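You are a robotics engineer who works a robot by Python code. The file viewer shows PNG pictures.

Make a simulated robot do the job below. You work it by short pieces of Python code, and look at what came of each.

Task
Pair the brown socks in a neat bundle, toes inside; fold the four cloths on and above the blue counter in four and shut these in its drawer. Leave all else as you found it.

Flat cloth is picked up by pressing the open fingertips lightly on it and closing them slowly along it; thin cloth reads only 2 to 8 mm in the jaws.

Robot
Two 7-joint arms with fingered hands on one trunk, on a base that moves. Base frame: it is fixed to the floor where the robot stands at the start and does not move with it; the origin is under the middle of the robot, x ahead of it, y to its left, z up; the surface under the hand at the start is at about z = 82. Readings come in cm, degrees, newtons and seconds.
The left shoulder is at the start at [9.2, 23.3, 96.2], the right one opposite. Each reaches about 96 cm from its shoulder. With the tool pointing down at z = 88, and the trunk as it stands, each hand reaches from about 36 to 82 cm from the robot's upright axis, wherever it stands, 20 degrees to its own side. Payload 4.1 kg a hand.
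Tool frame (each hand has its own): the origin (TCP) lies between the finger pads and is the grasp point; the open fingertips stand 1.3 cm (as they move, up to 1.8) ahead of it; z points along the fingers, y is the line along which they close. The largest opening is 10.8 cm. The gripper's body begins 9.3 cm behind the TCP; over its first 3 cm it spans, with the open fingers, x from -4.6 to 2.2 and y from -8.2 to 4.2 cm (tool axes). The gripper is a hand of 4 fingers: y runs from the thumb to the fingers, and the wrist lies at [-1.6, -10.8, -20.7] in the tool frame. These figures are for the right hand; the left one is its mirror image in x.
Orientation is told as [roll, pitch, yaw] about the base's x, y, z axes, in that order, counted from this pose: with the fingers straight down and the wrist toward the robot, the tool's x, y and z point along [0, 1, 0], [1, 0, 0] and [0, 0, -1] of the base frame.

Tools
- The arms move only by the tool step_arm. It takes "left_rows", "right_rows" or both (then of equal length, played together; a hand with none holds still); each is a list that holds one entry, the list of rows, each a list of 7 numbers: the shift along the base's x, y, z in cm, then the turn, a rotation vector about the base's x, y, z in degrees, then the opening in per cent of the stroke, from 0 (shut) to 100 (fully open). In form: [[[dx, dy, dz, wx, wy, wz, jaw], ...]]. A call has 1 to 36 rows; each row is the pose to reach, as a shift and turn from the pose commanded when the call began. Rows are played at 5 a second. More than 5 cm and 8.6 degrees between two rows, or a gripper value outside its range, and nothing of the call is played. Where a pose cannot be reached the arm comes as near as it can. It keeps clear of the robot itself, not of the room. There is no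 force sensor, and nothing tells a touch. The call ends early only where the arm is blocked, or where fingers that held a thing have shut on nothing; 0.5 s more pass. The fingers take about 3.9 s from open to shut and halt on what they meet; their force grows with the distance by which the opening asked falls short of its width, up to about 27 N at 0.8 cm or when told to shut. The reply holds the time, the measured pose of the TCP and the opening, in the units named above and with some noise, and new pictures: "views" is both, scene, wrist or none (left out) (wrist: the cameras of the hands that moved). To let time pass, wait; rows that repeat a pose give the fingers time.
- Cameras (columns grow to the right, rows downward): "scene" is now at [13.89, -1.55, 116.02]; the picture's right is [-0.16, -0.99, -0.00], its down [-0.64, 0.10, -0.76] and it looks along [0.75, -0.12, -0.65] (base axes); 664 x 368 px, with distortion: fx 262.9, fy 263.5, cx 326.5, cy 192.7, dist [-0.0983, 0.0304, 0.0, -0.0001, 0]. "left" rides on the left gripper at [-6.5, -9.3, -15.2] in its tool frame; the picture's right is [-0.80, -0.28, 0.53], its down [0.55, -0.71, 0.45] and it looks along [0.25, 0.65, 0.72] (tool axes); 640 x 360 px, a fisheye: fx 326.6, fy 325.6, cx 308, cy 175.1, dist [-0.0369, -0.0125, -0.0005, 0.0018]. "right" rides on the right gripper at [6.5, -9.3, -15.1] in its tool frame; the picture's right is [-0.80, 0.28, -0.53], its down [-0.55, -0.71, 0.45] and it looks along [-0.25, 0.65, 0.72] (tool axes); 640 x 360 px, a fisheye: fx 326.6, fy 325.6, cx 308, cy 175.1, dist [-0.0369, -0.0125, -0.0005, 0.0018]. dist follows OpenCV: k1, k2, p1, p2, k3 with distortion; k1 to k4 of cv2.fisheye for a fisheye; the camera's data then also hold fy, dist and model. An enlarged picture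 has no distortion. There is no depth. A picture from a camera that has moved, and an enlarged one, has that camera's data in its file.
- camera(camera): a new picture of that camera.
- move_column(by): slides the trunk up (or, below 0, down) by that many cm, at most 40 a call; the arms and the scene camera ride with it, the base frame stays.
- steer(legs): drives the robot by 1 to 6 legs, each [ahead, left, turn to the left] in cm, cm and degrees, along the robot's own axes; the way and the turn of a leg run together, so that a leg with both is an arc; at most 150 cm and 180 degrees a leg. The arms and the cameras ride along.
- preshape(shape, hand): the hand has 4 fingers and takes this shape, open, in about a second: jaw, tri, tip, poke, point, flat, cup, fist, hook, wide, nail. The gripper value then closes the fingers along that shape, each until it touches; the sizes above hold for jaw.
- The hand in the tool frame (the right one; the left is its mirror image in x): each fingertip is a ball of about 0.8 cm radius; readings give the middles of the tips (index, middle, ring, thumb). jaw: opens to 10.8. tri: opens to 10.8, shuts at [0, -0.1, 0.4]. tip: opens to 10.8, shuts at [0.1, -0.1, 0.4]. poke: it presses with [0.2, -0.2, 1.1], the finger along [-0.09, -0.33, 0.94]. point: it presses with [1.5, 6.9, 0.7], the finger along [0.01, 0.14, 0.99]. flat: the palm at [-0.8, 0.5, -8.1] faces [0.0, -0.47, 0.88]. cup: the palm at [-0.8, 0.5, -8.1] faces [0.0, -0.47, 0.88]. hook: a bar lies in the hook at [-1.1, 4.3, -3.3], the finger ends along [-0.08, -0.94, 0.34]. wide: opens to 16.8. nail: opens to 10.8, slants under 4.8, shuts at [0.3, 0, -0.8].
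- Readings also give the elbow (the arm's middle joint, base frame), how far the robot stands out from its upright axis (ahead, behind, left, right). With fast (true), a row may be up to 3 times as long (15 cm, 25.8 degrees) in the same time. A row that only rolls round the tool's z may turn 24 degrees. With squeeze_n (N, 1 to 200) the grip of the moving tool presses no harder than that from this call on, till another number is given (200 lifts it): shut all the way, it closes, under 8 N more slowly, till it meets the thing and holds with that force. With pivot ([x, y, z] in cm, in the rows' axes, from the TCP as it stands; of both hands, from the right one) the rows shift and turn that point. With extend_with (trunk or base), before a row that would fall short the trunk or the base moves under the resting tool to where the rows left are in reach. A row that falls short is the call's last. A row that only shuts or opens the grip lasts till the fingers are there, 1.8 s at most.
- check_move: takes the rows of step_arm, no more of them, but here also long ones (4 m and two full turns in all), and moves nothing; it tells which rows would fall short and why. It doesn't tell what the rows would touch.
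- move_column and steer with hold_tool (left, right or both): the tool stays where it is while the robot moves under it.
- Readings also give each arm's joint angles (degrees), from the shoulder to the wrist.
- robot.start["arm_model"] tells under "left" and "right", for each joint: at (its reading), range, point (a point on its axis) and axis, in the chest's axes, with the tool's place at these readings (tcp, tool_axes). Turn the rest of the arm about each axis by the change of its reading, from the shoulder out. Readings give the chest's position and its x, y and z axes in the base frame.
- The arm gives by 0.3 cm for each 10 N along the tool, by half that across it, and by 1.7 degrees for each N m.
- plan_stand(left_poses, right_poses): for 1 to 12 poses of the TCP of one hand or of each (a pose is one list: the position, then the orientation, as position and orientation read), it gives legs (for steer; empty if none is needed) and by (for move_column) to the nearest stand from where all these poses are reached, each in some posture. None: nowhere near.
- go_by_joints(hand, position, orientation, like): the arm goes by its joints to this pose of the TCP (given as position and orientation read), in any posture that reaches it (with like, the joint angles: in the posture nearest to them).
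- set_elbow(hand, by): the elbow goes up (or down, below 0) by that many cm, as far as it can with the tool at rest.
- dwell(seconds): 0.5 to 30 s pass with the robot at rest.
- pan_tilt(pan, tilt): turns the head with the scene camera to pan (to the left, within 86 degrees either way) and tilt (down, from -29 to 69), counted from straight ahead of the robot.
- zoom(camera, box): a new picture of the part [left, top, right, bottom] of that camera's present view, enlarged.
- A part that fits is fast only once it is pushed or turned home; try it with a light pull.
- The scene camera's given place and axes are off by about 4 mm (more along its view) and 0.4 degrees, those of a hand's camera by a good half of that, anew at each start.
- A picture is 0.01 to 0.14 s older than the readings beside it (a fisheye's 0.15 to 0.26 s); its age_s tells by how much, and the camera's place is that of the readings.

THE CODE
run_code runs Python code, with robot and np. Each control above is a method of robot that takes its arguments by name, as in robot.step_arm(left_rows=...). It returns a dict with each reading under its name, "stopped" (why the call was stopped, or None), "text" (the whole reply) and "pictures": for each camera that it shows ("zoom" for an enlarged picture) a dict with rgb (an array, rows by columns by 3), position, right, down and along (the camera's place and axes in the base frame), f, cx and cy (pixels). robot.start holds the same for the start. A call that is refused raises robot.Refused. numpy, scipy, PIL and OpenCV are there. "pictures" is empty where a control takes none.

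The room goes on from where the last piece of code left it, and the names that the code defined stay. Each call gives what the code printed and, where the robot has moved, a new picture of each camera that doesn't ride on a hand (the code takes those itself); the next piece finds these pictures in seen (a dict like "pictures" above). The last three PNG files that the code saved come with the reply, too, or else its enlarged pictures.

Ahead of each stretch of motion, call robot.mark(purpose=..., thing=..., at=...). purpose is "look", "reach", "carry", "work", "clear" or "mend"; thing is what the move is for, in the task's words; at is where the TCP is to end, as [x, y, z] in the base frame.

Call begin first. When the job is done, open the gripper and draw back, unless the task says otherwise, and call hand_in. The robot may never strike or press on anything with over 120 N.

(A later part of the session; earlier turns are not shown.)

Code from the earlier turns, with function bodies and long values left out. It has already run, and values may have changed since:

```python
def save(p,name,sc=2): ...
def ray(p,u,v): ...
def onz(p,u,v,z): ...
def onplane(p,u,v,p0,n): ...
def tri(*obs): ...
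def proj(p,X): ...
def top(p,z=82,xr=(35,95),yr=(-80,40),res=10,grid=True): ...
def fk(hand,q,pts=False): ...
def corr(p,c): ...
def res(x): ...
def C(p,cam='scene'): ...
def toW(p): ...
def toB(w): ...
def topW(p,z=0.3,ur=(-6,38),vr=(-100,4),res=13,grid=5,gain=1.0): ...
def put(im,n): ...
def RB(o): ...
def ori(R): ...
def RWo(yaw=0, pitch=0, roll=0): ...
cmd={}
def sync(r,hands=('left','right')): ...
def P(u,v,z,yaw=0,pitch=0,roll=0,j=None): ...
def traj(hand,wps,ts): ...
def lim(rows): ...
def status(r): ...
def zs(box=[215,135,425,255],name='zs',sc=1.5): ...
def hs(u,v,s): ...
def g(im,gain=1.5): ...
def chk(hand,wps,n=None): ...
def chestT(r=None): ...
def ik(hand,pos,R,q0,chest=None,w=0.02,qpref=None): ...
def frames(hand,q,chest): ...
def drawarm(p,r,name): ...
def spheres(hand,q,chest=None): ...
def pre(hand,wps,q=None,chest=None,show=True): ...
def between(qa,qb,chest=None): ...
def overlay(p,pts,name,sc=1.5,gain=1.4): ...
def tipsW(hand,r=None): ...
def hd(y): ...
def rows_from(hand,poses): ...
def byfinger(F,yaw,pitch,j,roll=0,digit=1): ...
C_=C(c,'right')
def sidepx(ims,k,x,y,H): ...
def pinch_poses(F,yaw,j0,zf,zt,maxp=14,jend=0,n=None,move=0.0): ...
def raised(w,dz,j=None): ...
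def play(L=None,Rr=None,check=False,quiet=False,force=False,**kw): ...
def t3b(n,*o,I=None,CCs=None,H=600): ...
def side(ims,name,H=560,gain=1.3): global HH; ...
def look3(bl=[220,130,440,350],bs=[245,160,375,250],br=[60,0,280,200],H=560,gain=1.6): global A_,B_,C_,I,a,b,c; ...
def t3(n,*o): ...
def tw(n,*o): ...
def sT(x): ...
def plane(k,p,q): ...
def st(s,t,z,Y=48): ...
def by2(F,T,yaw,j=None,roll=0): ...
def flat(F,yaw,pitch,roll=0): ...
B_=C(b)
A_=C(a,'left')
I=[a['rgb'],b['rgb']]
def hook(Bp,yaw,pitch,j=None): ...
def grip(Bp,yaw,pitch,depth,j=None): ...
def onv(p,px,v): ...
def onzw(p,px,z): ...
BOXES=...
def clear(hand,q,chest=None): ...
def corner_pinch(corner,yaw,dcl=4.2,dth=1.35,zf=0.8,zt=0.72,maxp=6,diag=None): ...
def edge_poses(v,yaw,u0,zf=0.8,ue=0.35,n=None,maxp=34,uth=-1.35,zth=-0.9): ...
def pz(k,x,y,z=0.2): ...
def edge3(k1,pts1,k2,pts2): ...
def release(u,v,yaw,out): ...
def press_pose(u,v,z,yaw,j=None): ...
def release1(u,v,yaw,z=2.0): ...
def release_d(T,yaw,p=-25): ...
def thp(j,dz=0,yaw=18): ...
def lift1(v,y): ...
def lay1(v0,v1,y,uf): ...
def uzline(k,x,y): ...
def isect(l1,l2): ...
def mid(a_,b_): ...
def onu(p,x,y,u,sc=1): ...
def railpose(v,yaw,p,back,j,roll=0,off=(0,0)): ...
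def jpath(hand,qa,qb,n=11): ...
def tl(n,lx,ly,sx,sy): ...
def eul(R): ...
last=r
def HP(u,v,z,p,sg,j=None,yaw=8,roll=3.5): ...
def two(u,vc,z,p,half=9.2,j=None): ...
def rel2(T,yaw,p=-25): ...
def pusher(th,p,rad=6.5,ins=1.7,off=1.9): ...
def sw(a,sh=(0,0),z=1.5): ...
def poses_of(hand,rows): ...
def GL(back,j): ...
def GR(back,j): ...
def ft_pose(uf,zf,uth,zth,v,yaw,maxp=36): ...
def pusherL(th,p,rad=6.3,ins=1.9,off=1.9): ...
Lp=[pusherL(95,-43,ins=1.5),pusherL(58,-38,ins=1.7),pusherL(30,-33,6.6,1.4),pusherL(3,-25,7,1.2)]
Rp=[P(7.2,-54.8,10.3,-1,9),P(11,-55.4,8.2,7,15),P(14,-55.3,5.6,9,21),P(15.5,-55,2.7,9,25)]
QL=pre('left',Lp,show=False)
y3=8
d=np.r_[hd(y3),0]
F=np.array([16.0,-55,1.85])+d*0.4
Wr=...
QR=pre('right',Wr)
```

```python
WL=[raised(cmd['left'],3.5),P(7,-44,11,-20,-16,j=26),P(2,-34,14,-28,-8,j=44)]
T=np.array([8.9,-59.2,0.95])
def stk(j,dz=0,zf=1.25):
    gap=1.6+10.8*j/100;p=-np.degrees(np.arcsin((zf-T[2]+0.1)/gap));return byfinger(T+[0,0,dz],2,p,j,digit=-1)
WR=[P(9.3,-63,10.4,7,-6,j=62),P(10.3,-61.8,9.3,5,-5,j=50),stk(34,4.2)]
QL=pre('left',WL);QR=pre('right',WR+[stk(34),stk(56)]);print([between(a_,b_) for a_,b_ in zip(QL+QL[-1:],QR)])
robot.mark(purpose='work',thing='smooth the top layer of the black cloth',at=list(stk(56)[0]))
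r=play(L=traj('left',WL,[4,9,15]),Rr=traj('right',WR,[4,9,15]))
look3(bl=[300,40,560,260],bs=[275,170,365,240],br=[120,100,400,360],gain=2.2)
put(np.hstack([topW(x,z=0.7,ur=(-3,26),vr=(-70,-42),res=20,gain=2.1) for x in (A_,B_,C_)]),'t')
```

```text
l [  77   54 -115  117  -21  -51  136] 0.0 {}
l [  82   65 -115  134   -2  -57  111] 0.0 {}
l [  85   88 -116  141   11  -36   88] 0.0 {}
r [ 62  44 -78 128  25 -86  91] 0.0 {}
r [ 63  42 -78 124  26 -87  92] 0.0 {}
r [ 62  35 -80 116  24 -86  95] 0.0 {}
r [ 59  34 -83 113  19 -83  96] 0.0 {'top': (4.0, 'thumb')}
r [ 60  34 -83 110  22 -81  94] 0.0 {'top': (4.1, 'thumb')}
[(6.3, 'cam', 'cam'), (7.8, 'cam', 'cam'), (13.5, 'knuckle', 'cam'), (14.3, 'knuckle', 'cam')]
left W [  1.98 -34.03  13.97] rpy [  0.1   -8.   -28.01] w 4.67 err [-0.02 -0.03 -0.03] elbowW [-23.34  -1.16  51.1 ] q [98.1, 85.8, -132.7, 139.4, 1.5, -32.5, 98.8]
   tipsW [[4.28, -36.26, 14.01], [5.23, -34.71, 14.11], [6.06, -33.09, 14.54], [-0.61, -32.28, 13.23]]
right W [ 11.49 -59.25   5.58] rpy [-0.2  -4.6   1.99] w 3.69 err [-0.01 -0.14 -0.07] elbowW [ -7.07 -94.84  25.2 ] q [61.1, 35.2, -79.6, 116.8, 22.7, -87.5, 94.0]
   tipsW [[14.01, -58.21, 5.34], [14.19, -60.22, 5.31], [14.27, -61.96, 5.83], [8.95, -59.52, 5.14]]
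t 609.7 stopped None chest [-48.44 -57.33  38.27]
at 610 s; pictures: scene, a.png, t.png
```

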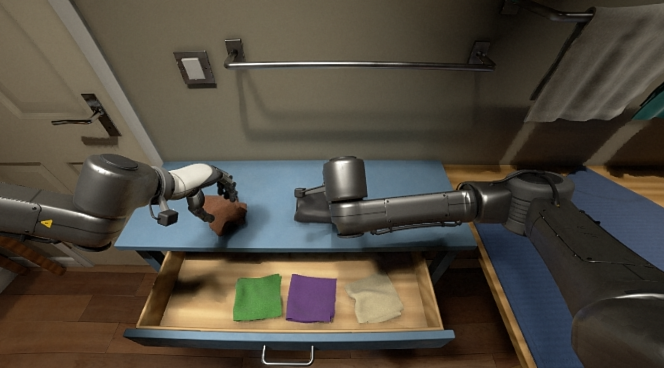

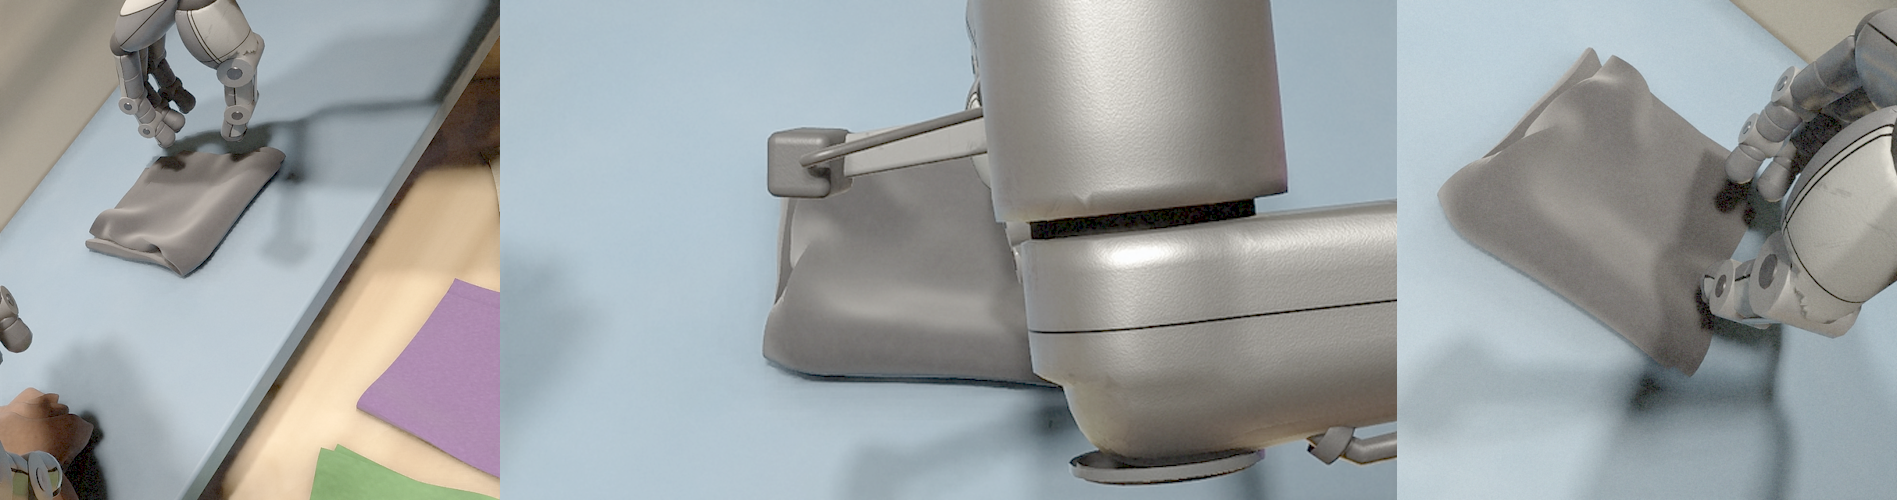

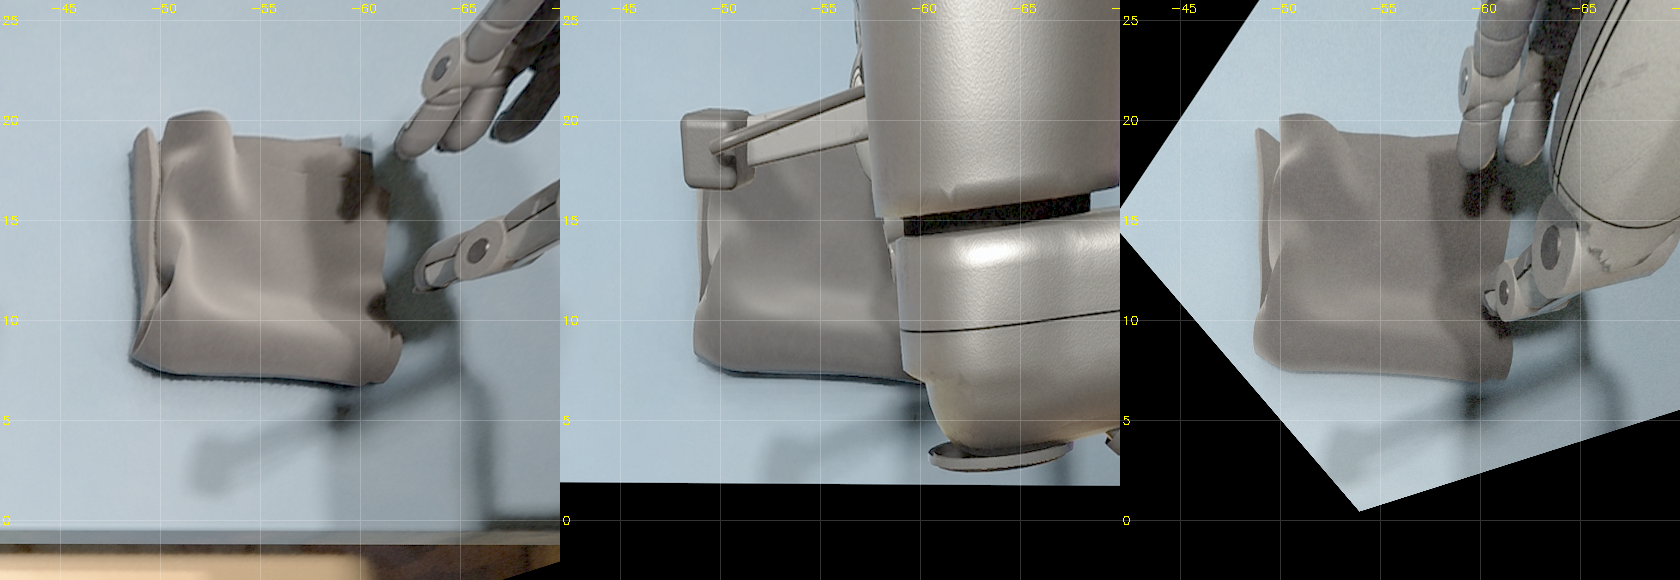

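```python
T=np.array([8.9,-58.9,0.95])
r=play(Rr=np.vstack([traj('right',[stk(34)],[5]),rows_from('right',[stk(j) for j in (38,42,46,50,54,54)])]),quiet=True);print(tipsW('right'))
look3(bl=[360,90,490,200],bs=[275,170,365,240],br=[120,100,400,360],gain=2.2)
```

```text
[[ 16.33 -57.69   1.5 ]
 [ 16.38 -59.7    1.56]
 [ 16.46 -61.48   1.91]
 [  8.75 -59.41   1.25]]
at 612 s; pictures: scene, a.png
```

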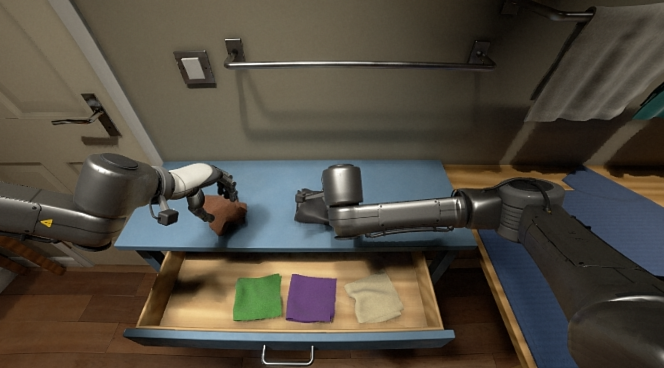

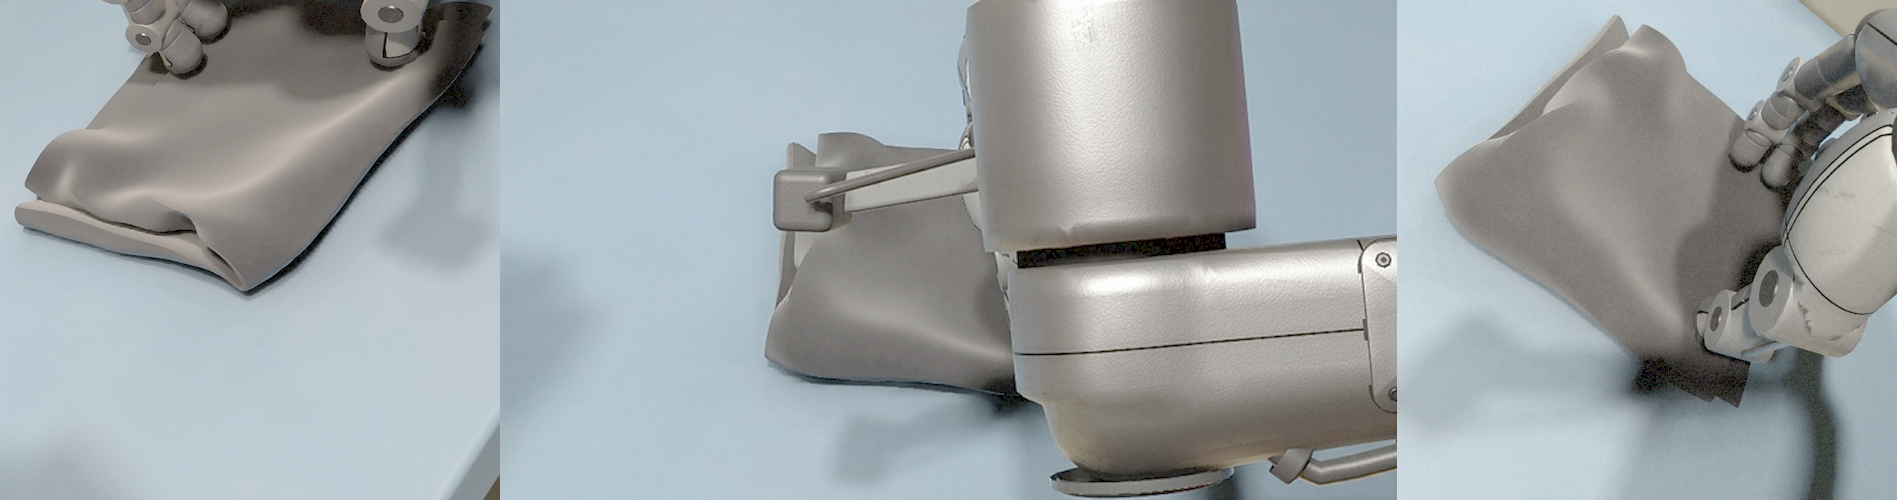

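```python
y4=0
E=edge_poses(-55.0,y4,10.3,zf=1.1,ue=0.45,maxp=32)
robot.mark(purpose='reach',thing='folded black cloth',at=list(E[0][0]))
r=play(Rr=traj('right',[raised(cmd['right'],3.5,62),raised(E[0],4.3)],[3,11]),quiet=True);print(tipsW('right'))
look3(bl=[320,50,520,220],bs=[275,170,365,240],br=[120,80,400,340],gain=2.2)
put(np.hstack([topW(x,z=0.7,ur=(-3,26),vr=(-70,-42),res=20,gain=2.1) for x in (A_,B_,C_)]),'t')
```

```text
[[ 10.29 -54.23   5.42]
 [ 10.41 -55.97   5.45]
 [ 10.37 -57.88   5.81]
 [ -1.27 -55.91   3.4 ]]
at 615 s; pictures: scene, a.png, t.png
```

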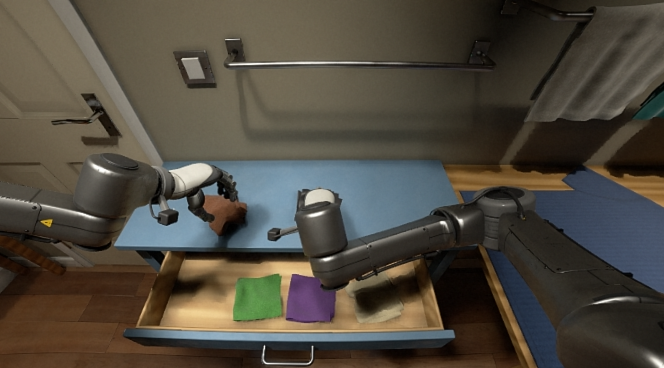

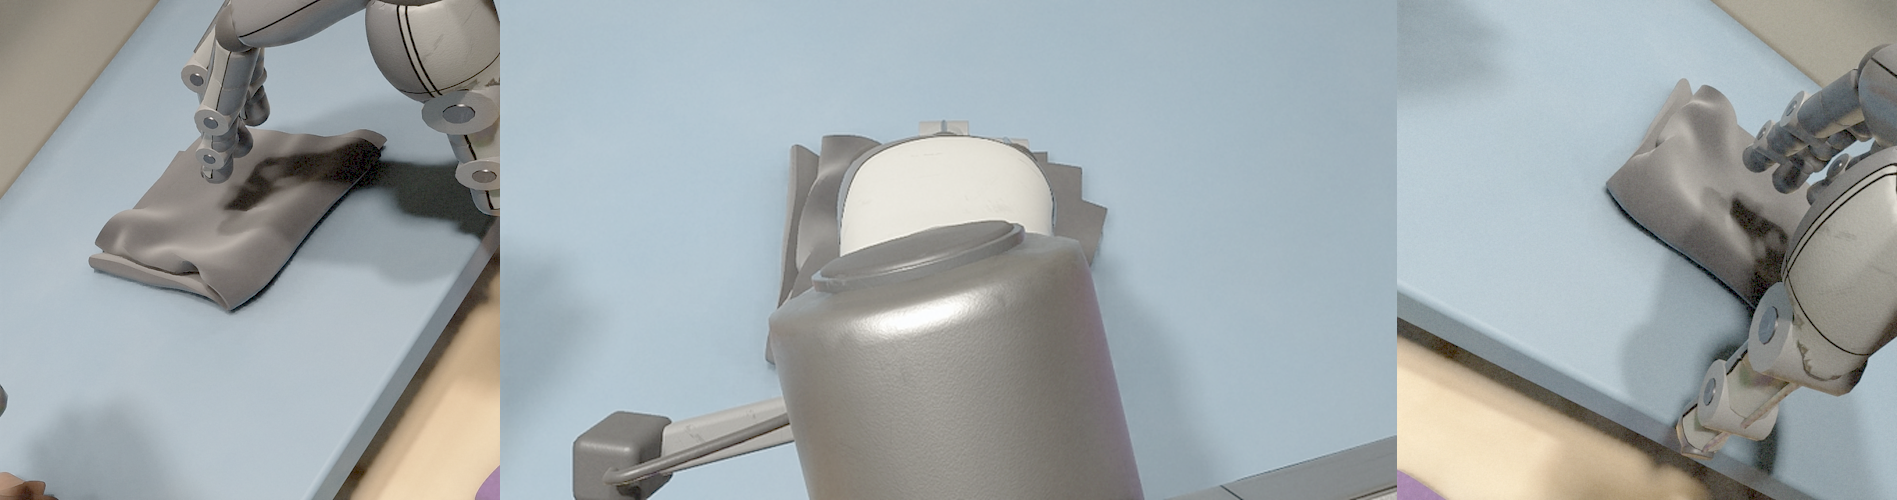

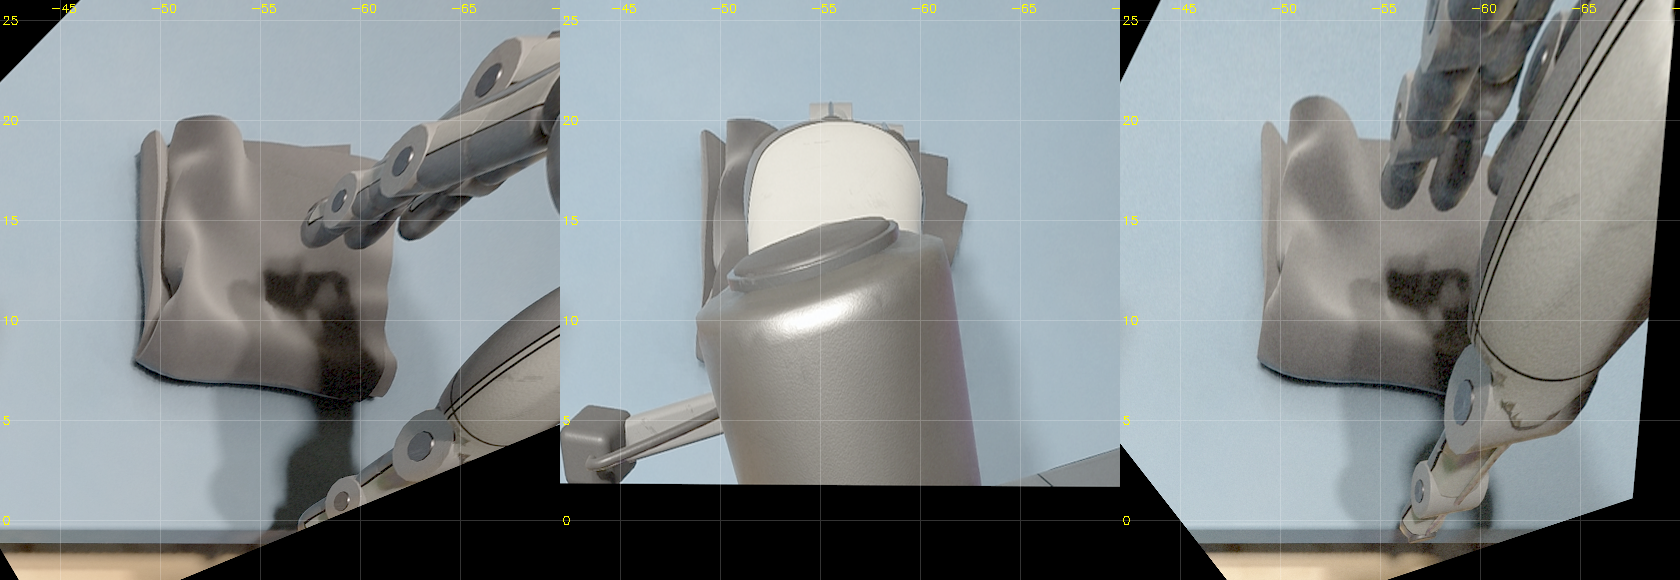

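```python
y4=-2
E=edge_poses(-54.9,y4,10.05,zf=1.13,ue=0.45,maxp=31)
W1=[P(-0.6,-54.8,5,y4,-27),P(-1.6,-51.5,10,12,-26),P(-6,-37,10,54,-26),P(-8.9,-19.8,2.8,88,-26)]
W2=[P(-8.9,-22,0.0,88,-26),P(-8.9,-26.5,-4.8,88,-22),P(-8.9,-29.2,-9.1,88,-16)]
QR=pre('right',[E[0],E[-1]]+W1+W2)
lp=P(4,-12,24,-40,-10,j=44)
QL=pre('left',[lp]);print(toW(np.array(frames('left',QL[0],chestT())[0][3])),[between(QL[0],q) for q in QR]);print(chk('left',[lp]))
print([toW(np.array(frames('right',q,chestT())[0][3])).round() for q in QR])
```

```text
r [ 56  25 -89 117   7 -99 106] 0.0 {'top': (2.5, 'thumb')}
r [  48   21 -100  117  -23 -110  107] 0.0 {'top': (4.9, 'thumb'), 'dfront': (4.9, 'wrist')}
r [  51   22  -95  124  -15 -114  104] 0.0 {}
r [  55   23  -92  131  -12 -106   95] 0.0 {}
r [ 59  20 -89 123  -5 -64  76] 0.0 {}
r [ 65   1 -92  88  18 -21  49] 0.0 {}
r [ 62   3 -94  88  14 -19  50] 0.0 {}
r [ 59   7 -97  90  14 -19  48] 0.0 {'top': (4.8, 'knuckle')}
r [ 59   8 -99  89  20 -21  42] 0.0 {'top': (4.1, 'knuckle'), 'dfront': (3.9, 'cam'), 'dfloor': (3.4, 'thumb')}
l [ 113  111 -119  119  122  -34  -29] 0.0 {}
[-38.8    2.94  51.  ] [(35.7, 'tcp', 'cam'), (33.1, 'upper', 'wrist'), (30.5, 'upper', 'wrist'), (28.8, 'upper', 'wrist'), (25.1, 'tcp', 'knuckle'), (16.0, 'tcp', 'knuckle'), (19.1, 'tcp', 'knuckle'), (24.7, 'tcp', 'knuckle'), (28.9, 'tcp', 'palm')]
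['every row is in reach']
[array([ -8., -90.,  19.]), array([-12., -88.,  14.]), array([-10., -88.,  16.]), array([ -9., -88.,  18.]), array([ -7., -86.,  20.]), array([ -7., -72.,  21.]), array([ -8., -74.,  19.]), array([ -8., -77.,  18.]), array([ -8., -78.,  18.])]
at 615 s; pictures: scene
```

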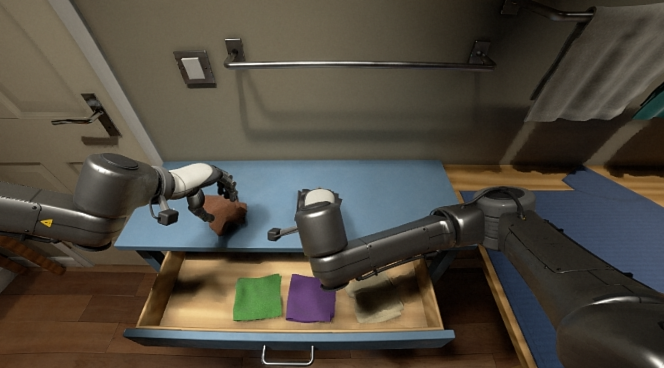

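```python
lp=P(4,-13,22,-40,-10,j=44)
Rr=np.vstack([traj('right',[E[0]],[5]),rows_from('right',E[1:17])])
L=traj('left',[lp],[len(Rr)])
r=play(L=L,Rr=Rr,squeeze_n=7)
look3(bl=[330,30,480,150],bs=[275,180,365,260],br=[200,130,420,350],gain=2.2)
```

```text
left W [  4.08 -12.98  21.95] rpy [  0.1   -9.8  -39.91] w 4.71 err [ 0.08  0.02 -0.05] elbowW [-38.36   2.58  51.3 ] q [107.5, 110.1, -117.0, 121.3, 120.0, -29.9, -27.4]
   tipsW [[5.87, -15.64, 22.08], [7.11, -14.31, 22.19], [8.25, -12.89, 22.62], [1.93, -10.75, 21.11]]
right W [  0.7  -54.98   0.4 ] rpy [  0.2  -25.9   -2.11] w 3.53 err [ 0.02 -0.17 -0.03] elbowW [ -9.78 -88.58  16.8 ] q [53.3, 22.4, -100.8, 118.3, -13.0, -108.5, 112.0]
   tipsW [[3.02, -54.09, 1.06], [3.08, -56.08, 1.11], [2.64, -57.84, 1.41], [-1.3, -54.99, -0.86]]
t 619.7 stopped None chest [-48.52 -57.25  38.25]
at 620 s; pictures: scene, a.png
```

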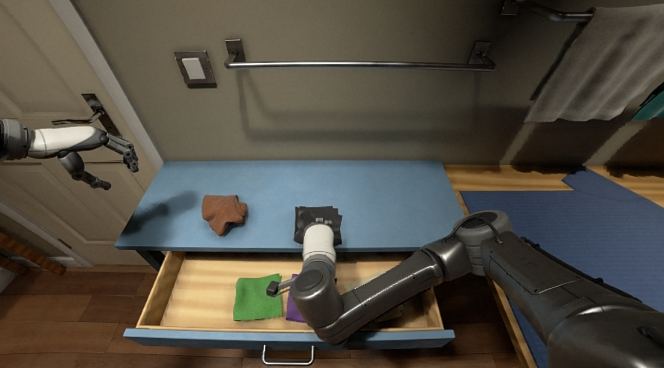

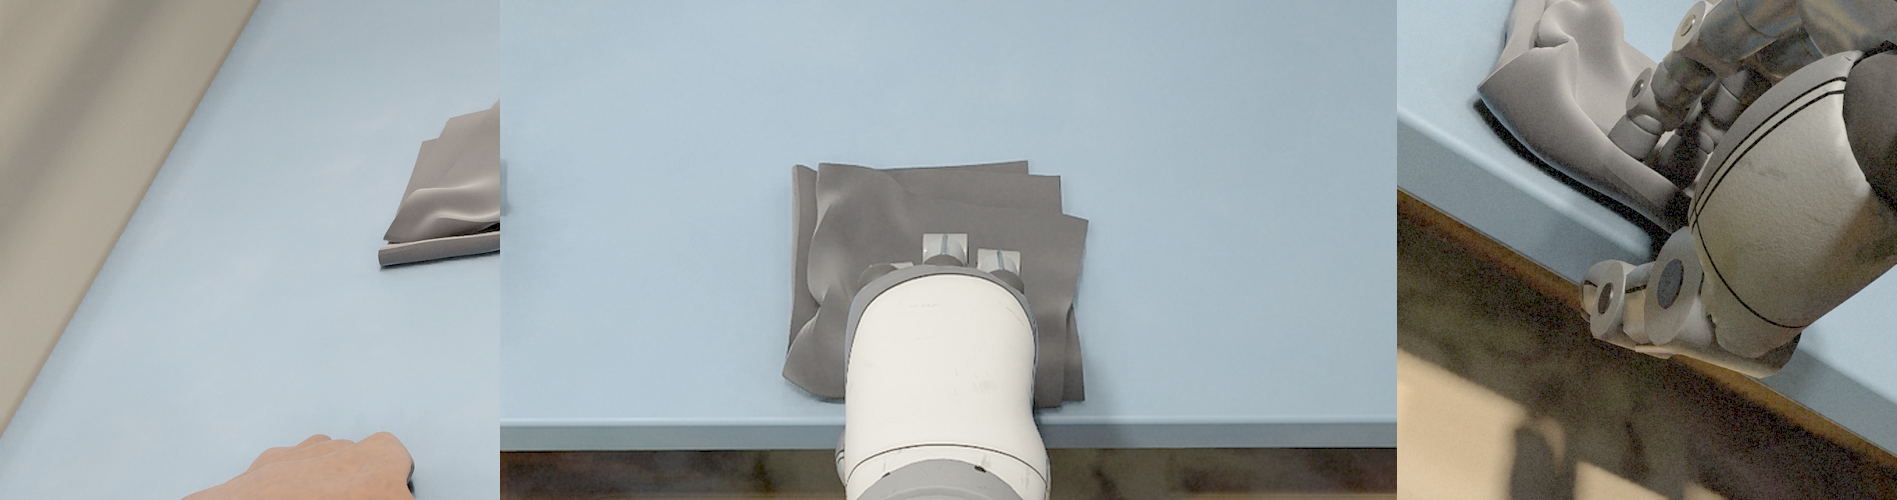

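```python
E2=edge_poses(-54.9,y4,2.7,zf=1.03,ue=0.25,maxp=31,n=6,uth=-1.3)
r=play(Rr=rows_from('right',E2),squeeze_n=7)
print(np.linalg.norm(tipsW('right')[:3]-tipsW('right')[3],axis=1)-1.6)
look3(bl=[380,60,520,190],bs=[275,180,365,260],br=[200,130,420,350],gain=2.2)
```

```text
left W [  4.04 -13.    21.94] rpy [  0.1   -9.8  -39.91] w 4.71 err [ 0.04  0.   -0.06] elbowW [-38.36   2.58  51.3 ] q [107.5, 110.0, -117.0, 121.3, 119.9, -29.9, -27.3]
   tipsW [[5.82, -15.65, 22.07], [7.07, -14.32, 22.18], [8.21, -12.91, 22.61], [1.89, -10.77, 21.1]]
right W [ -0.74 -54.97   1.15] rpy [  0.2  -31.1   -2.11] w 0.0 err [-0.01 -0.11  0.24] elbowW [-10.06 -87.73  16.2 ] q [53.0, 20.9, -104.4, 118.4, -18.8, -112.9, 113.0]
   tipsW [[0.26, -54.0, 0.98], [0.19, -56.05, 1.1], [-0.68, -57.84, 1.16], [-1.45, -54.84, 0.23]]
t 623.4 stopped None chest [-48.59 -57.25  38.23]
[0.44 0.62 1.62]
at 623 s; pictures: scene, a.png
```

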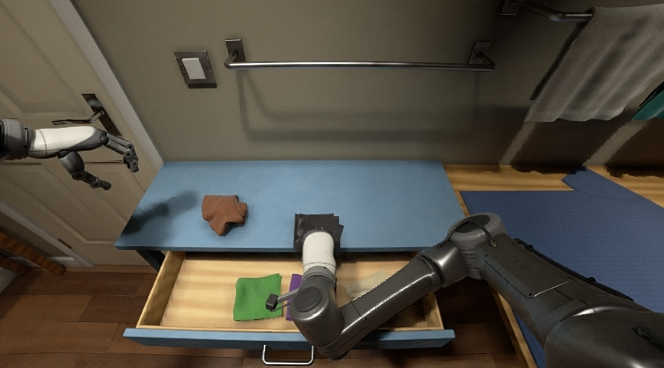

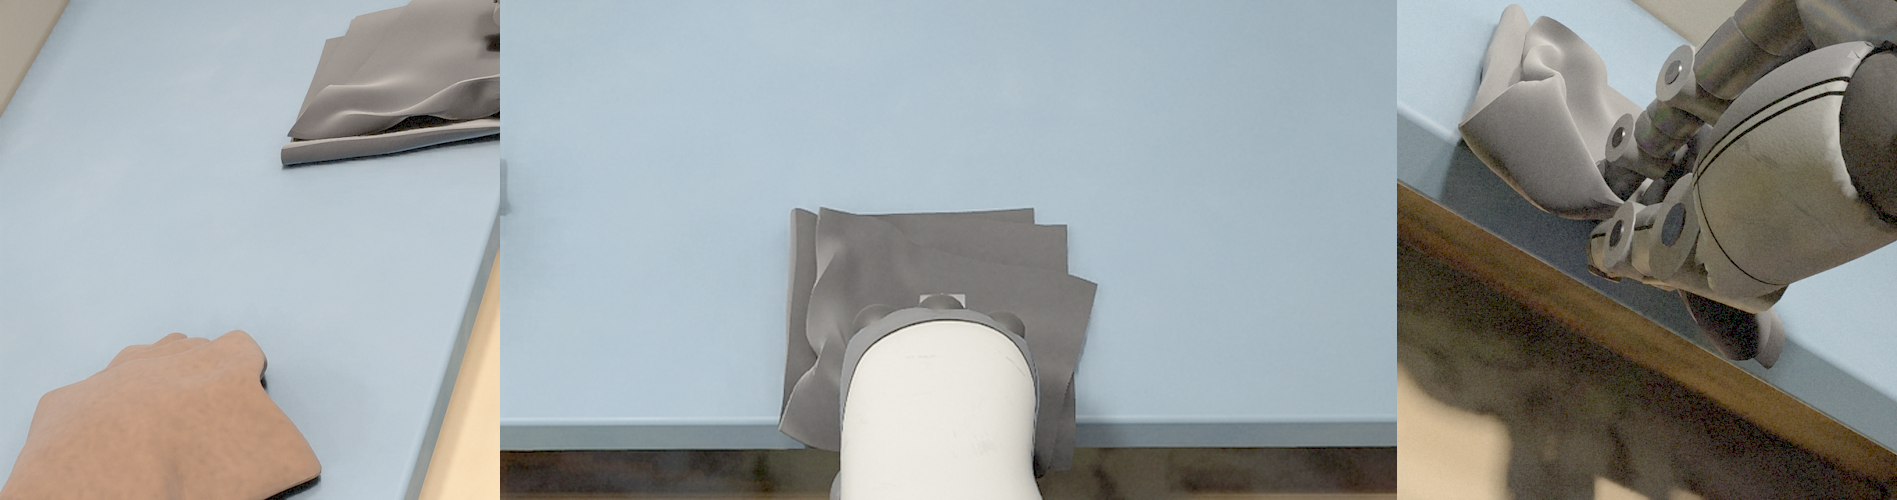

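```python
robot.mark(purpose='carry',thing='folded black cloth into the drawer',at=list(toB([-8.9,-28.5,-9.1])))
W1=[P(-0.7,-54.8,5,y4+1,-25),P(-1.8,-52.5,10.5,10,-25)]
r=play(Rr=traj('right',W1,[4,9]))
look3(bl=[380,20,560,190],bs=[255,150,375,260],br=[140,130,420,360],gain=2.2)
```

```text
left W [  4.05 -12.95  21.96] rpy [  0.1   -9.8  -39.91] w 4.71 err [ 0.05  0.05 -0.04] elbowW [-38.46   2.59  51.2 ] q [107.6, 110.2, -116.9, 121.3, 120.0, -30.1, -27.4]
   tipsW [[5.83, -15.6, 22.09], [7.08, -14.27, 22.2], [8.22, -12.86, 22.63], [1.89, -10.72, 21.12]]
right W [ -1.71 -52.65  10.47] rpy [ -0.1  -24.9    9.99] w 0.0 err [ 0.09 -0.15 -0.03] elbowW [ -6.63 -88.44  21.9 ] q [61.2, 24.5, -95.7, 133.7, -6.6, -110.0, 102.8]
   tipsW [[-1.36, -51.53, 10.21], [-0.65, -53.49, 10.27], [-1.06, -55.44, 10.47], [-2.52, -52.7, 9.63]]
t 625.7 stopped None chest [-48.52 -57.25  38.18]
at 626 s; pictures: scene, a.png
```

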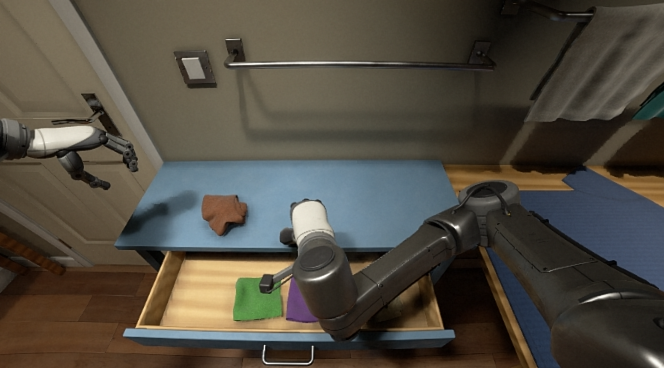

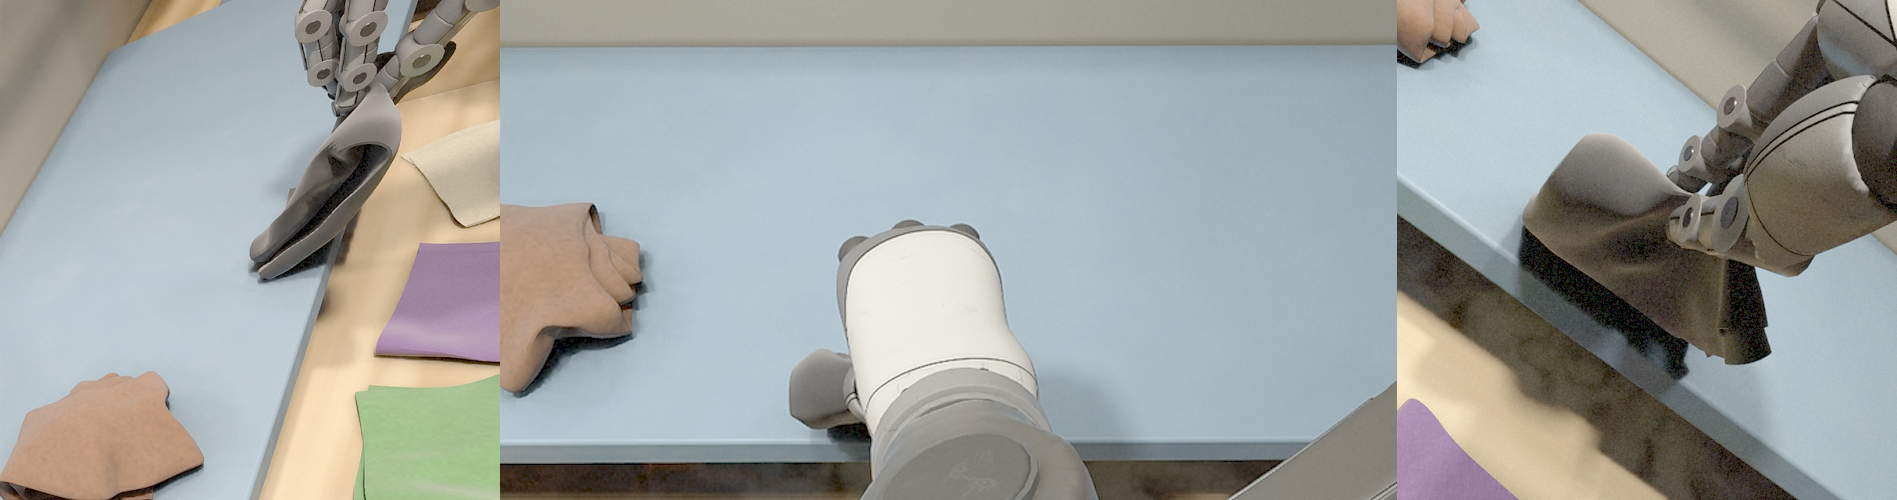

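```python
from PIL import Image
s=robot.camera(camera='scene')['pictures']['scene']
Image.fromarray(s['rgb']).resize((1328,736),Image.LANCZOS).save('s.png')
look3(bl=[120,0,480,360],bs=[200,120,480,368],br=[60,0,420,360],gain=1.6)
print(BOXES)
```

```text
{'top': ([0, -97.5, -2.3], [34.3, 0, 0]), 'dfront': ([-21.6, -85.3, -11.5], [-19, -12, -2.5]), 'dL': ([-19, -14.8, -11], [0, -13.6, -3]), 'dR': ([-19, -84.2, -11], [0, -83, -3]), 'dfloor': ([-19, -83, -12.5], [0, -14.8, -10.85]), 'socks': ([2, -36, 0], [15, -23, 5.5]), 'wood': ([-30, -200, -8], [34, -100, -3]), 'rail2': ([17.5, -200, 46.5], [34, -99.3, 49.5]), 'towels': ([17, -200, 26], [20.5, -104, 50]), 'brk': ([24, -98, 35], [34, -95.8, 37]), 'brkL': ([24, -36, 35], [34, -34, 37])}
at 626 s; pictures: s.png, a.png
```

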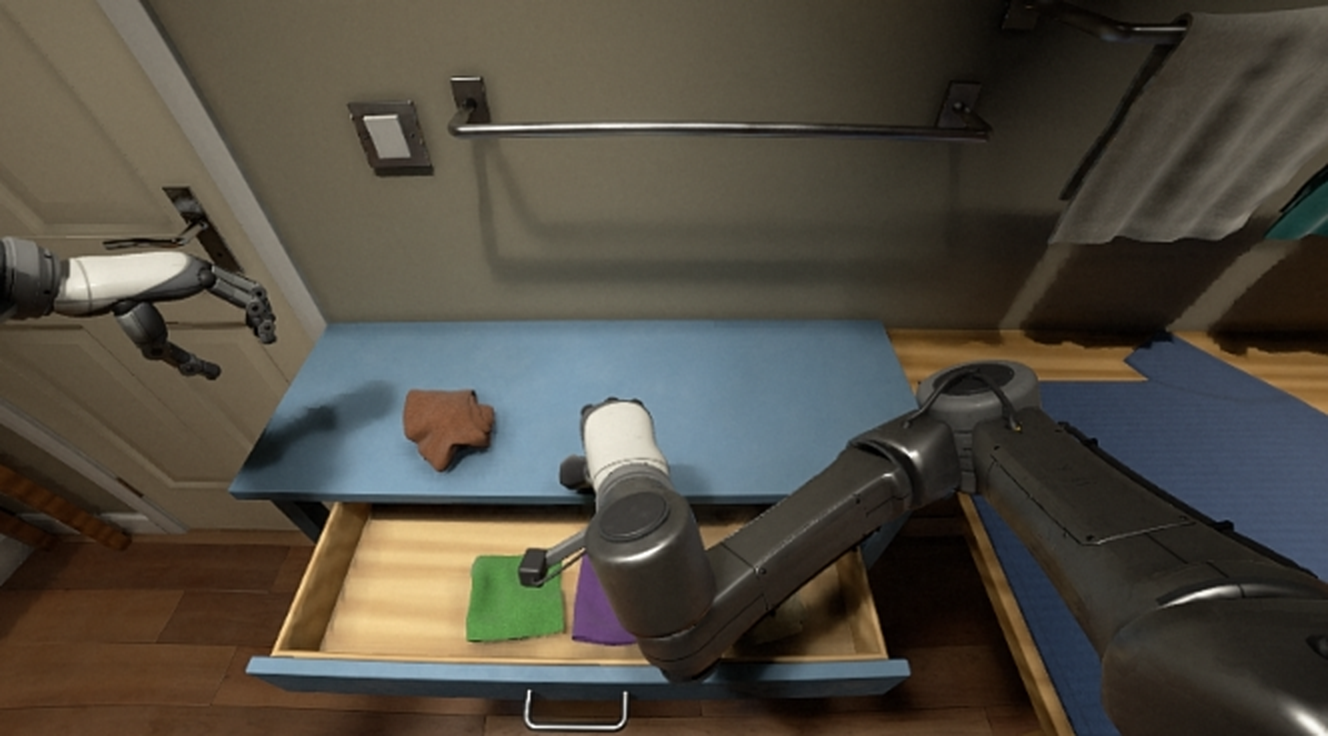

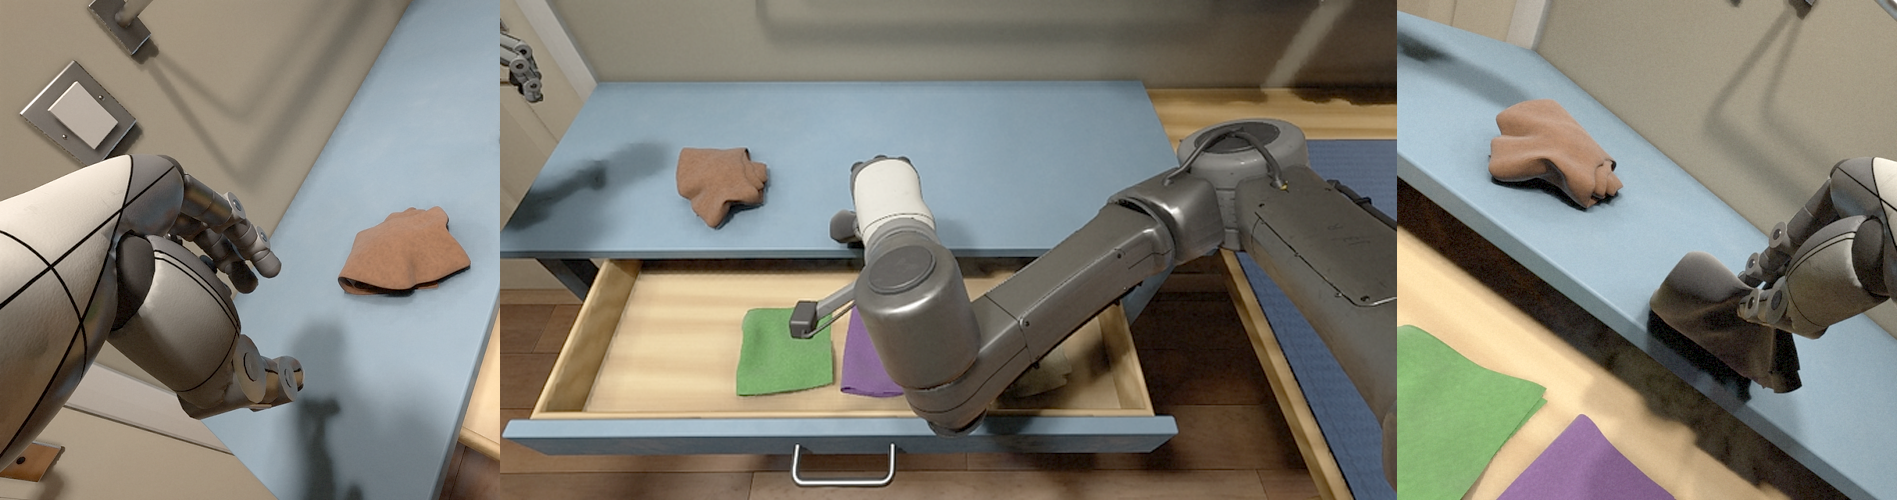

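```python
wps=[P(-8,-37,10,54,-26),P(-8.9,-19,2.8,88,-26)]
pre('right',wps)
robot.mark(purpose='carry',thing='black cloth',at=[float(x) for x in wps[-1][0]])
r=play(Rr=traj('right',wps,[7,15]))
look3(bl=[300,120,640,360],bs=[110,180,330,368],br=[60,0,420,360],gain=1.6)
```

```text
r [ 64  20 -95 125  -7 -67  84] 0.0 {}
r [ 69   0 -96  85  10 -17  62] 0.0 {}
left W [  4.05 -12.95  21.96] rpy [  0.1   -9.8  -39.91] w 4.71 err [ 0.05  0.05 -0.04] elbowW [-38.46   2.59  51.2 ] q [107.6, 110.2, -116.9, 121.6, 119.5, -30.0, -26.9]
   tipsW [[5.83, -15.6, 22.09], [7.08, -14.27, 22.2], [8.22, -12.86, 22.63], [1.89, -10.72, 21.12]]
right W [ -8.89 -19.13   2.78] rpy [ -0.1  -26.2   87.99] w 0.0 err [ 0.01 -0.13 -0.02] elbowW [ -5.75 -70.88  25.3 ] q [73.3, 0.4, -100.1, 82.8, -3.8, -13.8, 80.9]
   tipsW [[-9.92, -18.55, 2.53], [-7.85, -18.27, 2.6], [-6.06, -19.22, 2.75], [-9.02, -19.91, 1.93]]
t 629.5 stopped None chest [-48.49 -57.13  38.21]
at 630 s; pictures: scene, a.png
```

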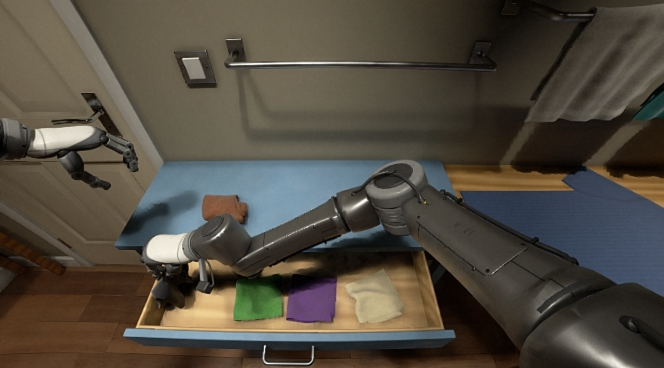

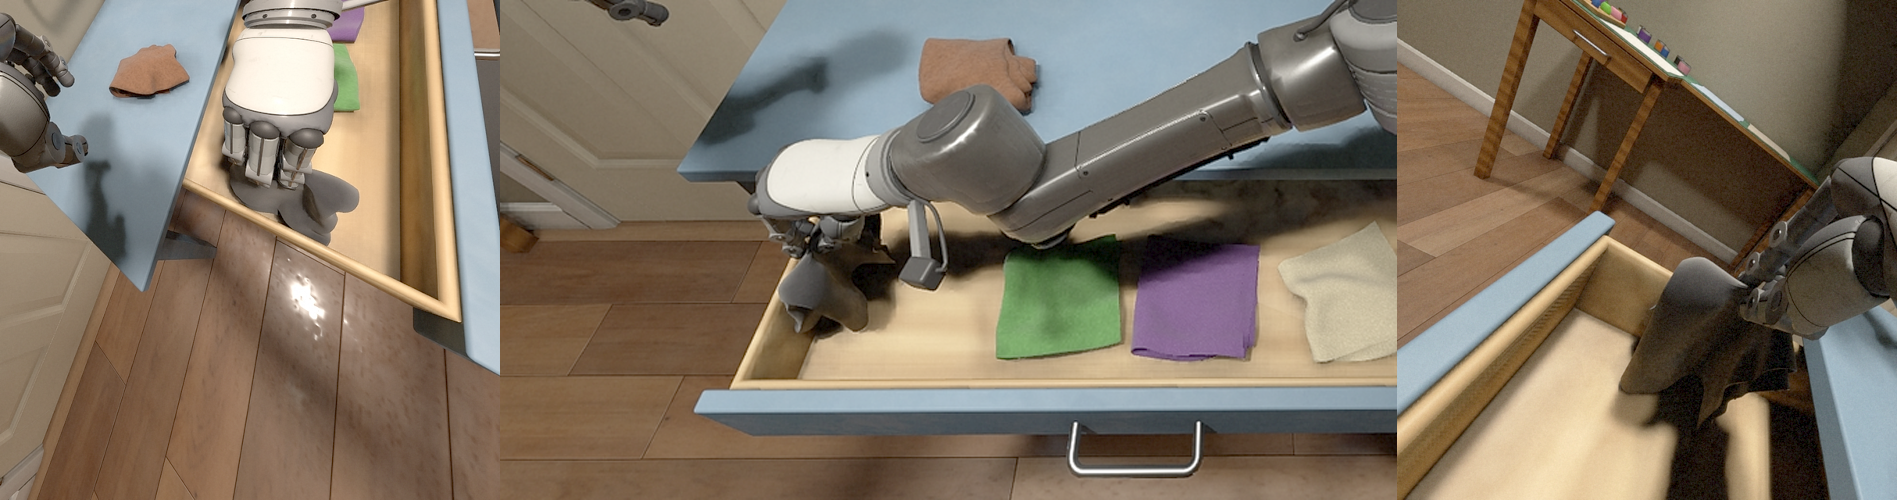

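```python
look3(bl=[440,190,580,330],bs=[130,250,220,330],br=[180,130,400,350],gain=2.2)
```

```text
at 630 s; pictures: a.png
```

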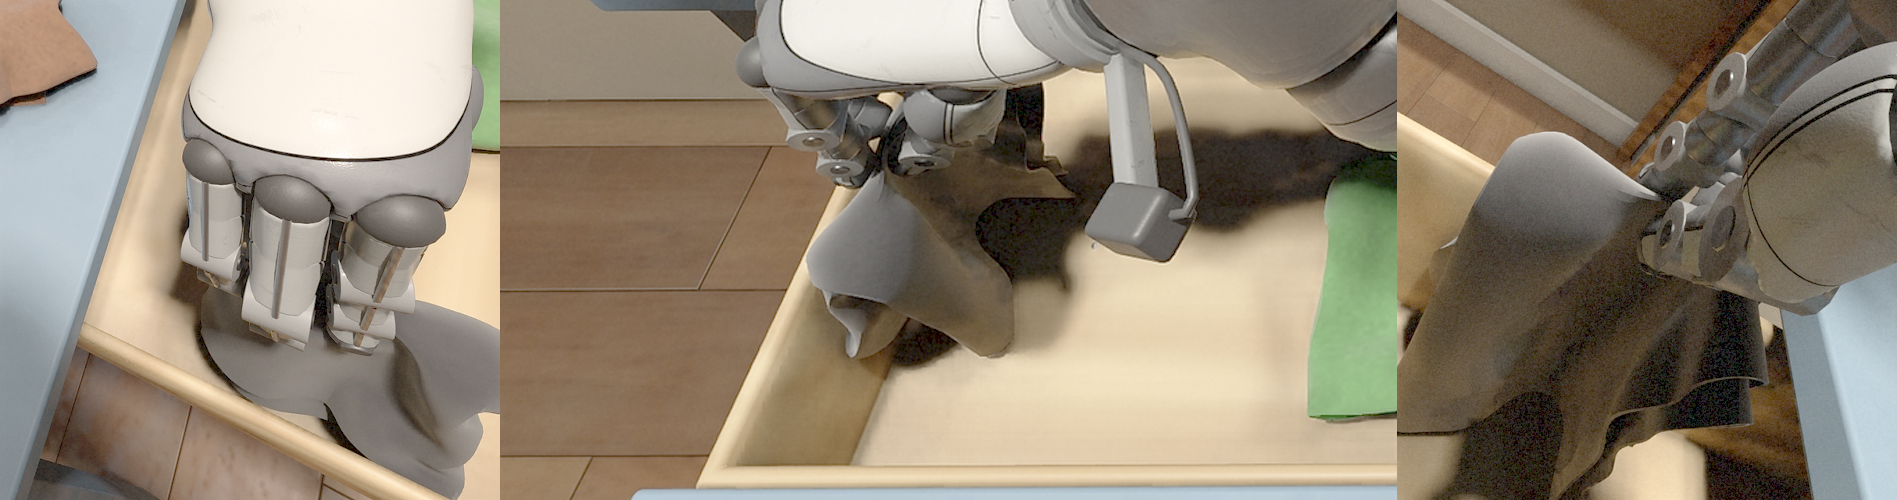

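```python
print([i.shape for i in I]); print(Image.open('a.png').size)
print([m for m in dir(C) if not m.startswith('_')])
```

```text
[(640, 640, 3), (370, 664, 3), (640, 640, 3)]
(1897, 500)
[]
at 630 s; pictures: none, as the robot has not moved
```

```python
look3(bl=[460,220,620,360],bs=[130,250,220,330],br=[140,130,400,360],gain=2.4)
```

```text
at 630 s; pictures: a.png
```

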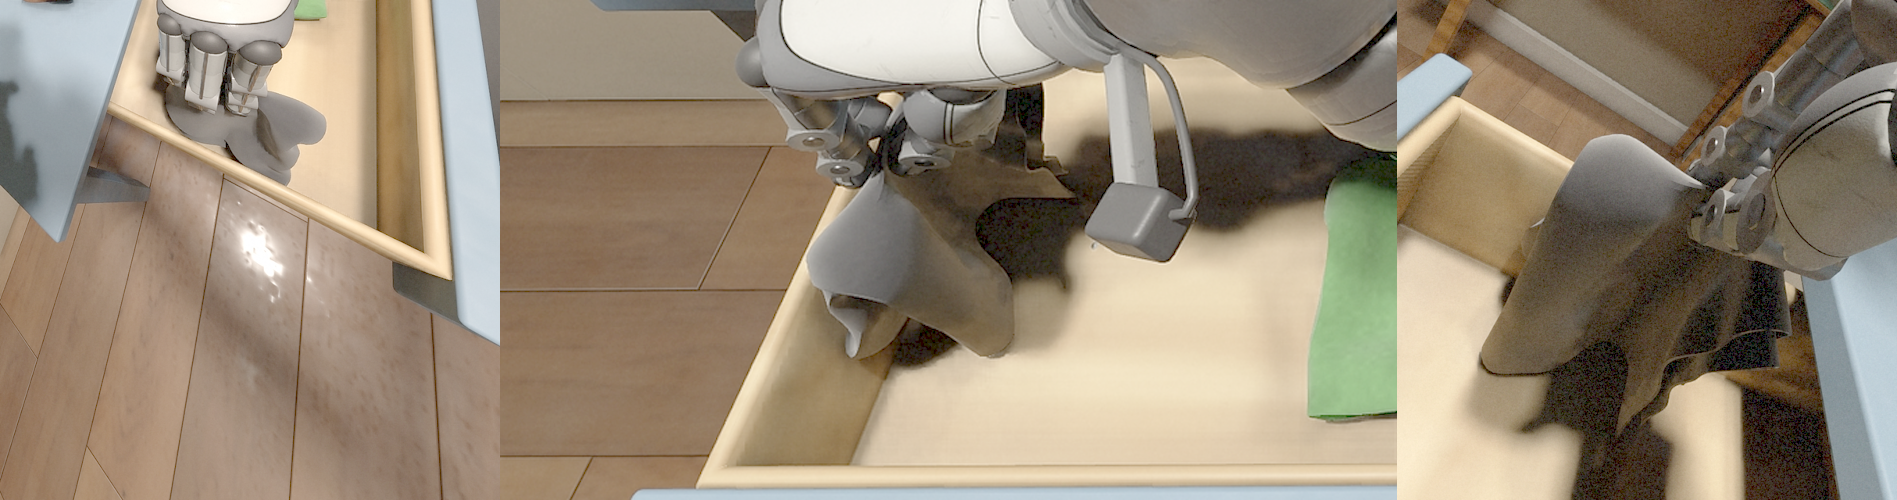

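```python
t3('under near',(1,995,355),(2,1487,368))
t3('under near L',(1,1005,330),(0,322,128))
t3('under tip',(1,1075,197),(2,1620,433))
t3('top near',(1,852,355),(0,288,183))
t3('far',(1,1040,85),(2,1788,333))
t3('spine',(1,810,262),(2,1610,137))
```

```text
under near [-11.27 -17.18 -14.7 ] [0.19, 0.19]
under near L [-14.15 -21.49  -5.45] [1.11, 1.11]
under tip [ -5.11 -20.2  -10.83] [0.1, 0.1]
top near [-13.72 -15.35  -6.73] [0.03, 0.03]
far [ -6.61 -24.33   2.97] [0.19, 0.19]
spine [-13.28 -17.57   1.5 ] [0.24, 0.24]
at 630 s; pictures: none, as the robot has not moved
```

```python
wps=[P(-8.9,-21.3,0,88,-26),P(-8.9,-26,-4.8,88,-22)]
pre('right',wps)
robot.mark(purpose='carry',thing='black cloth',at=[float(x) for x in wps[-1][0]])
r=play(Rr=traj('right',wps,[4,10]))
look3(bl=[450,160,600,310],bs=[145,255,245,335],br=[140,130,400,360],gain=2.4)
```

```text
r [  69    2 -101   82  -10  -12   83] 0.0 {'dL': (5.7, 'tcp')}
r [  67    6 -105   84  -11  -12   82] 0.0 {'top': (4.8, 'knuckle')}
left W [  4.06 -12.94  21.95] rpy [  0.1   -9.8  -39.91] w 4.71 err [ 0.06  0.06 -0.05] elbowW [-38.46   2.59  51.2 ] q [107.6, 110.2, -116.9, 121.5, 119.7, -30.0, -27.1]
   tipsW [[5.84, -15.59, 22.08], [7.09, -14.26, 22.19], [8.23, -12.85, 22.62], [1.9, -10.71, 21.11]]
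right W [ -8.9  -26.16  -4.9 ] rpy [  0.   -22.1   87.89] w 0.0 err [ 0.   -0.16 -0.1 ] elbowW [ -6.53 -76.12  21.2 ] q [65.6, 6.4, -103.9, 85.3, -7.4, -13.1, 77.0]
   tipsW [[-9.93, -25.6, -5.18], [-7.85, -25.31, -5.14], [-6.07, -26.25, -4.94], [-9.03, -27.0, -5.7]]
t 632.5 stopped None chest [-48.5  -57.17  38.21]
at 632 s; pictures: scene, a.png
```

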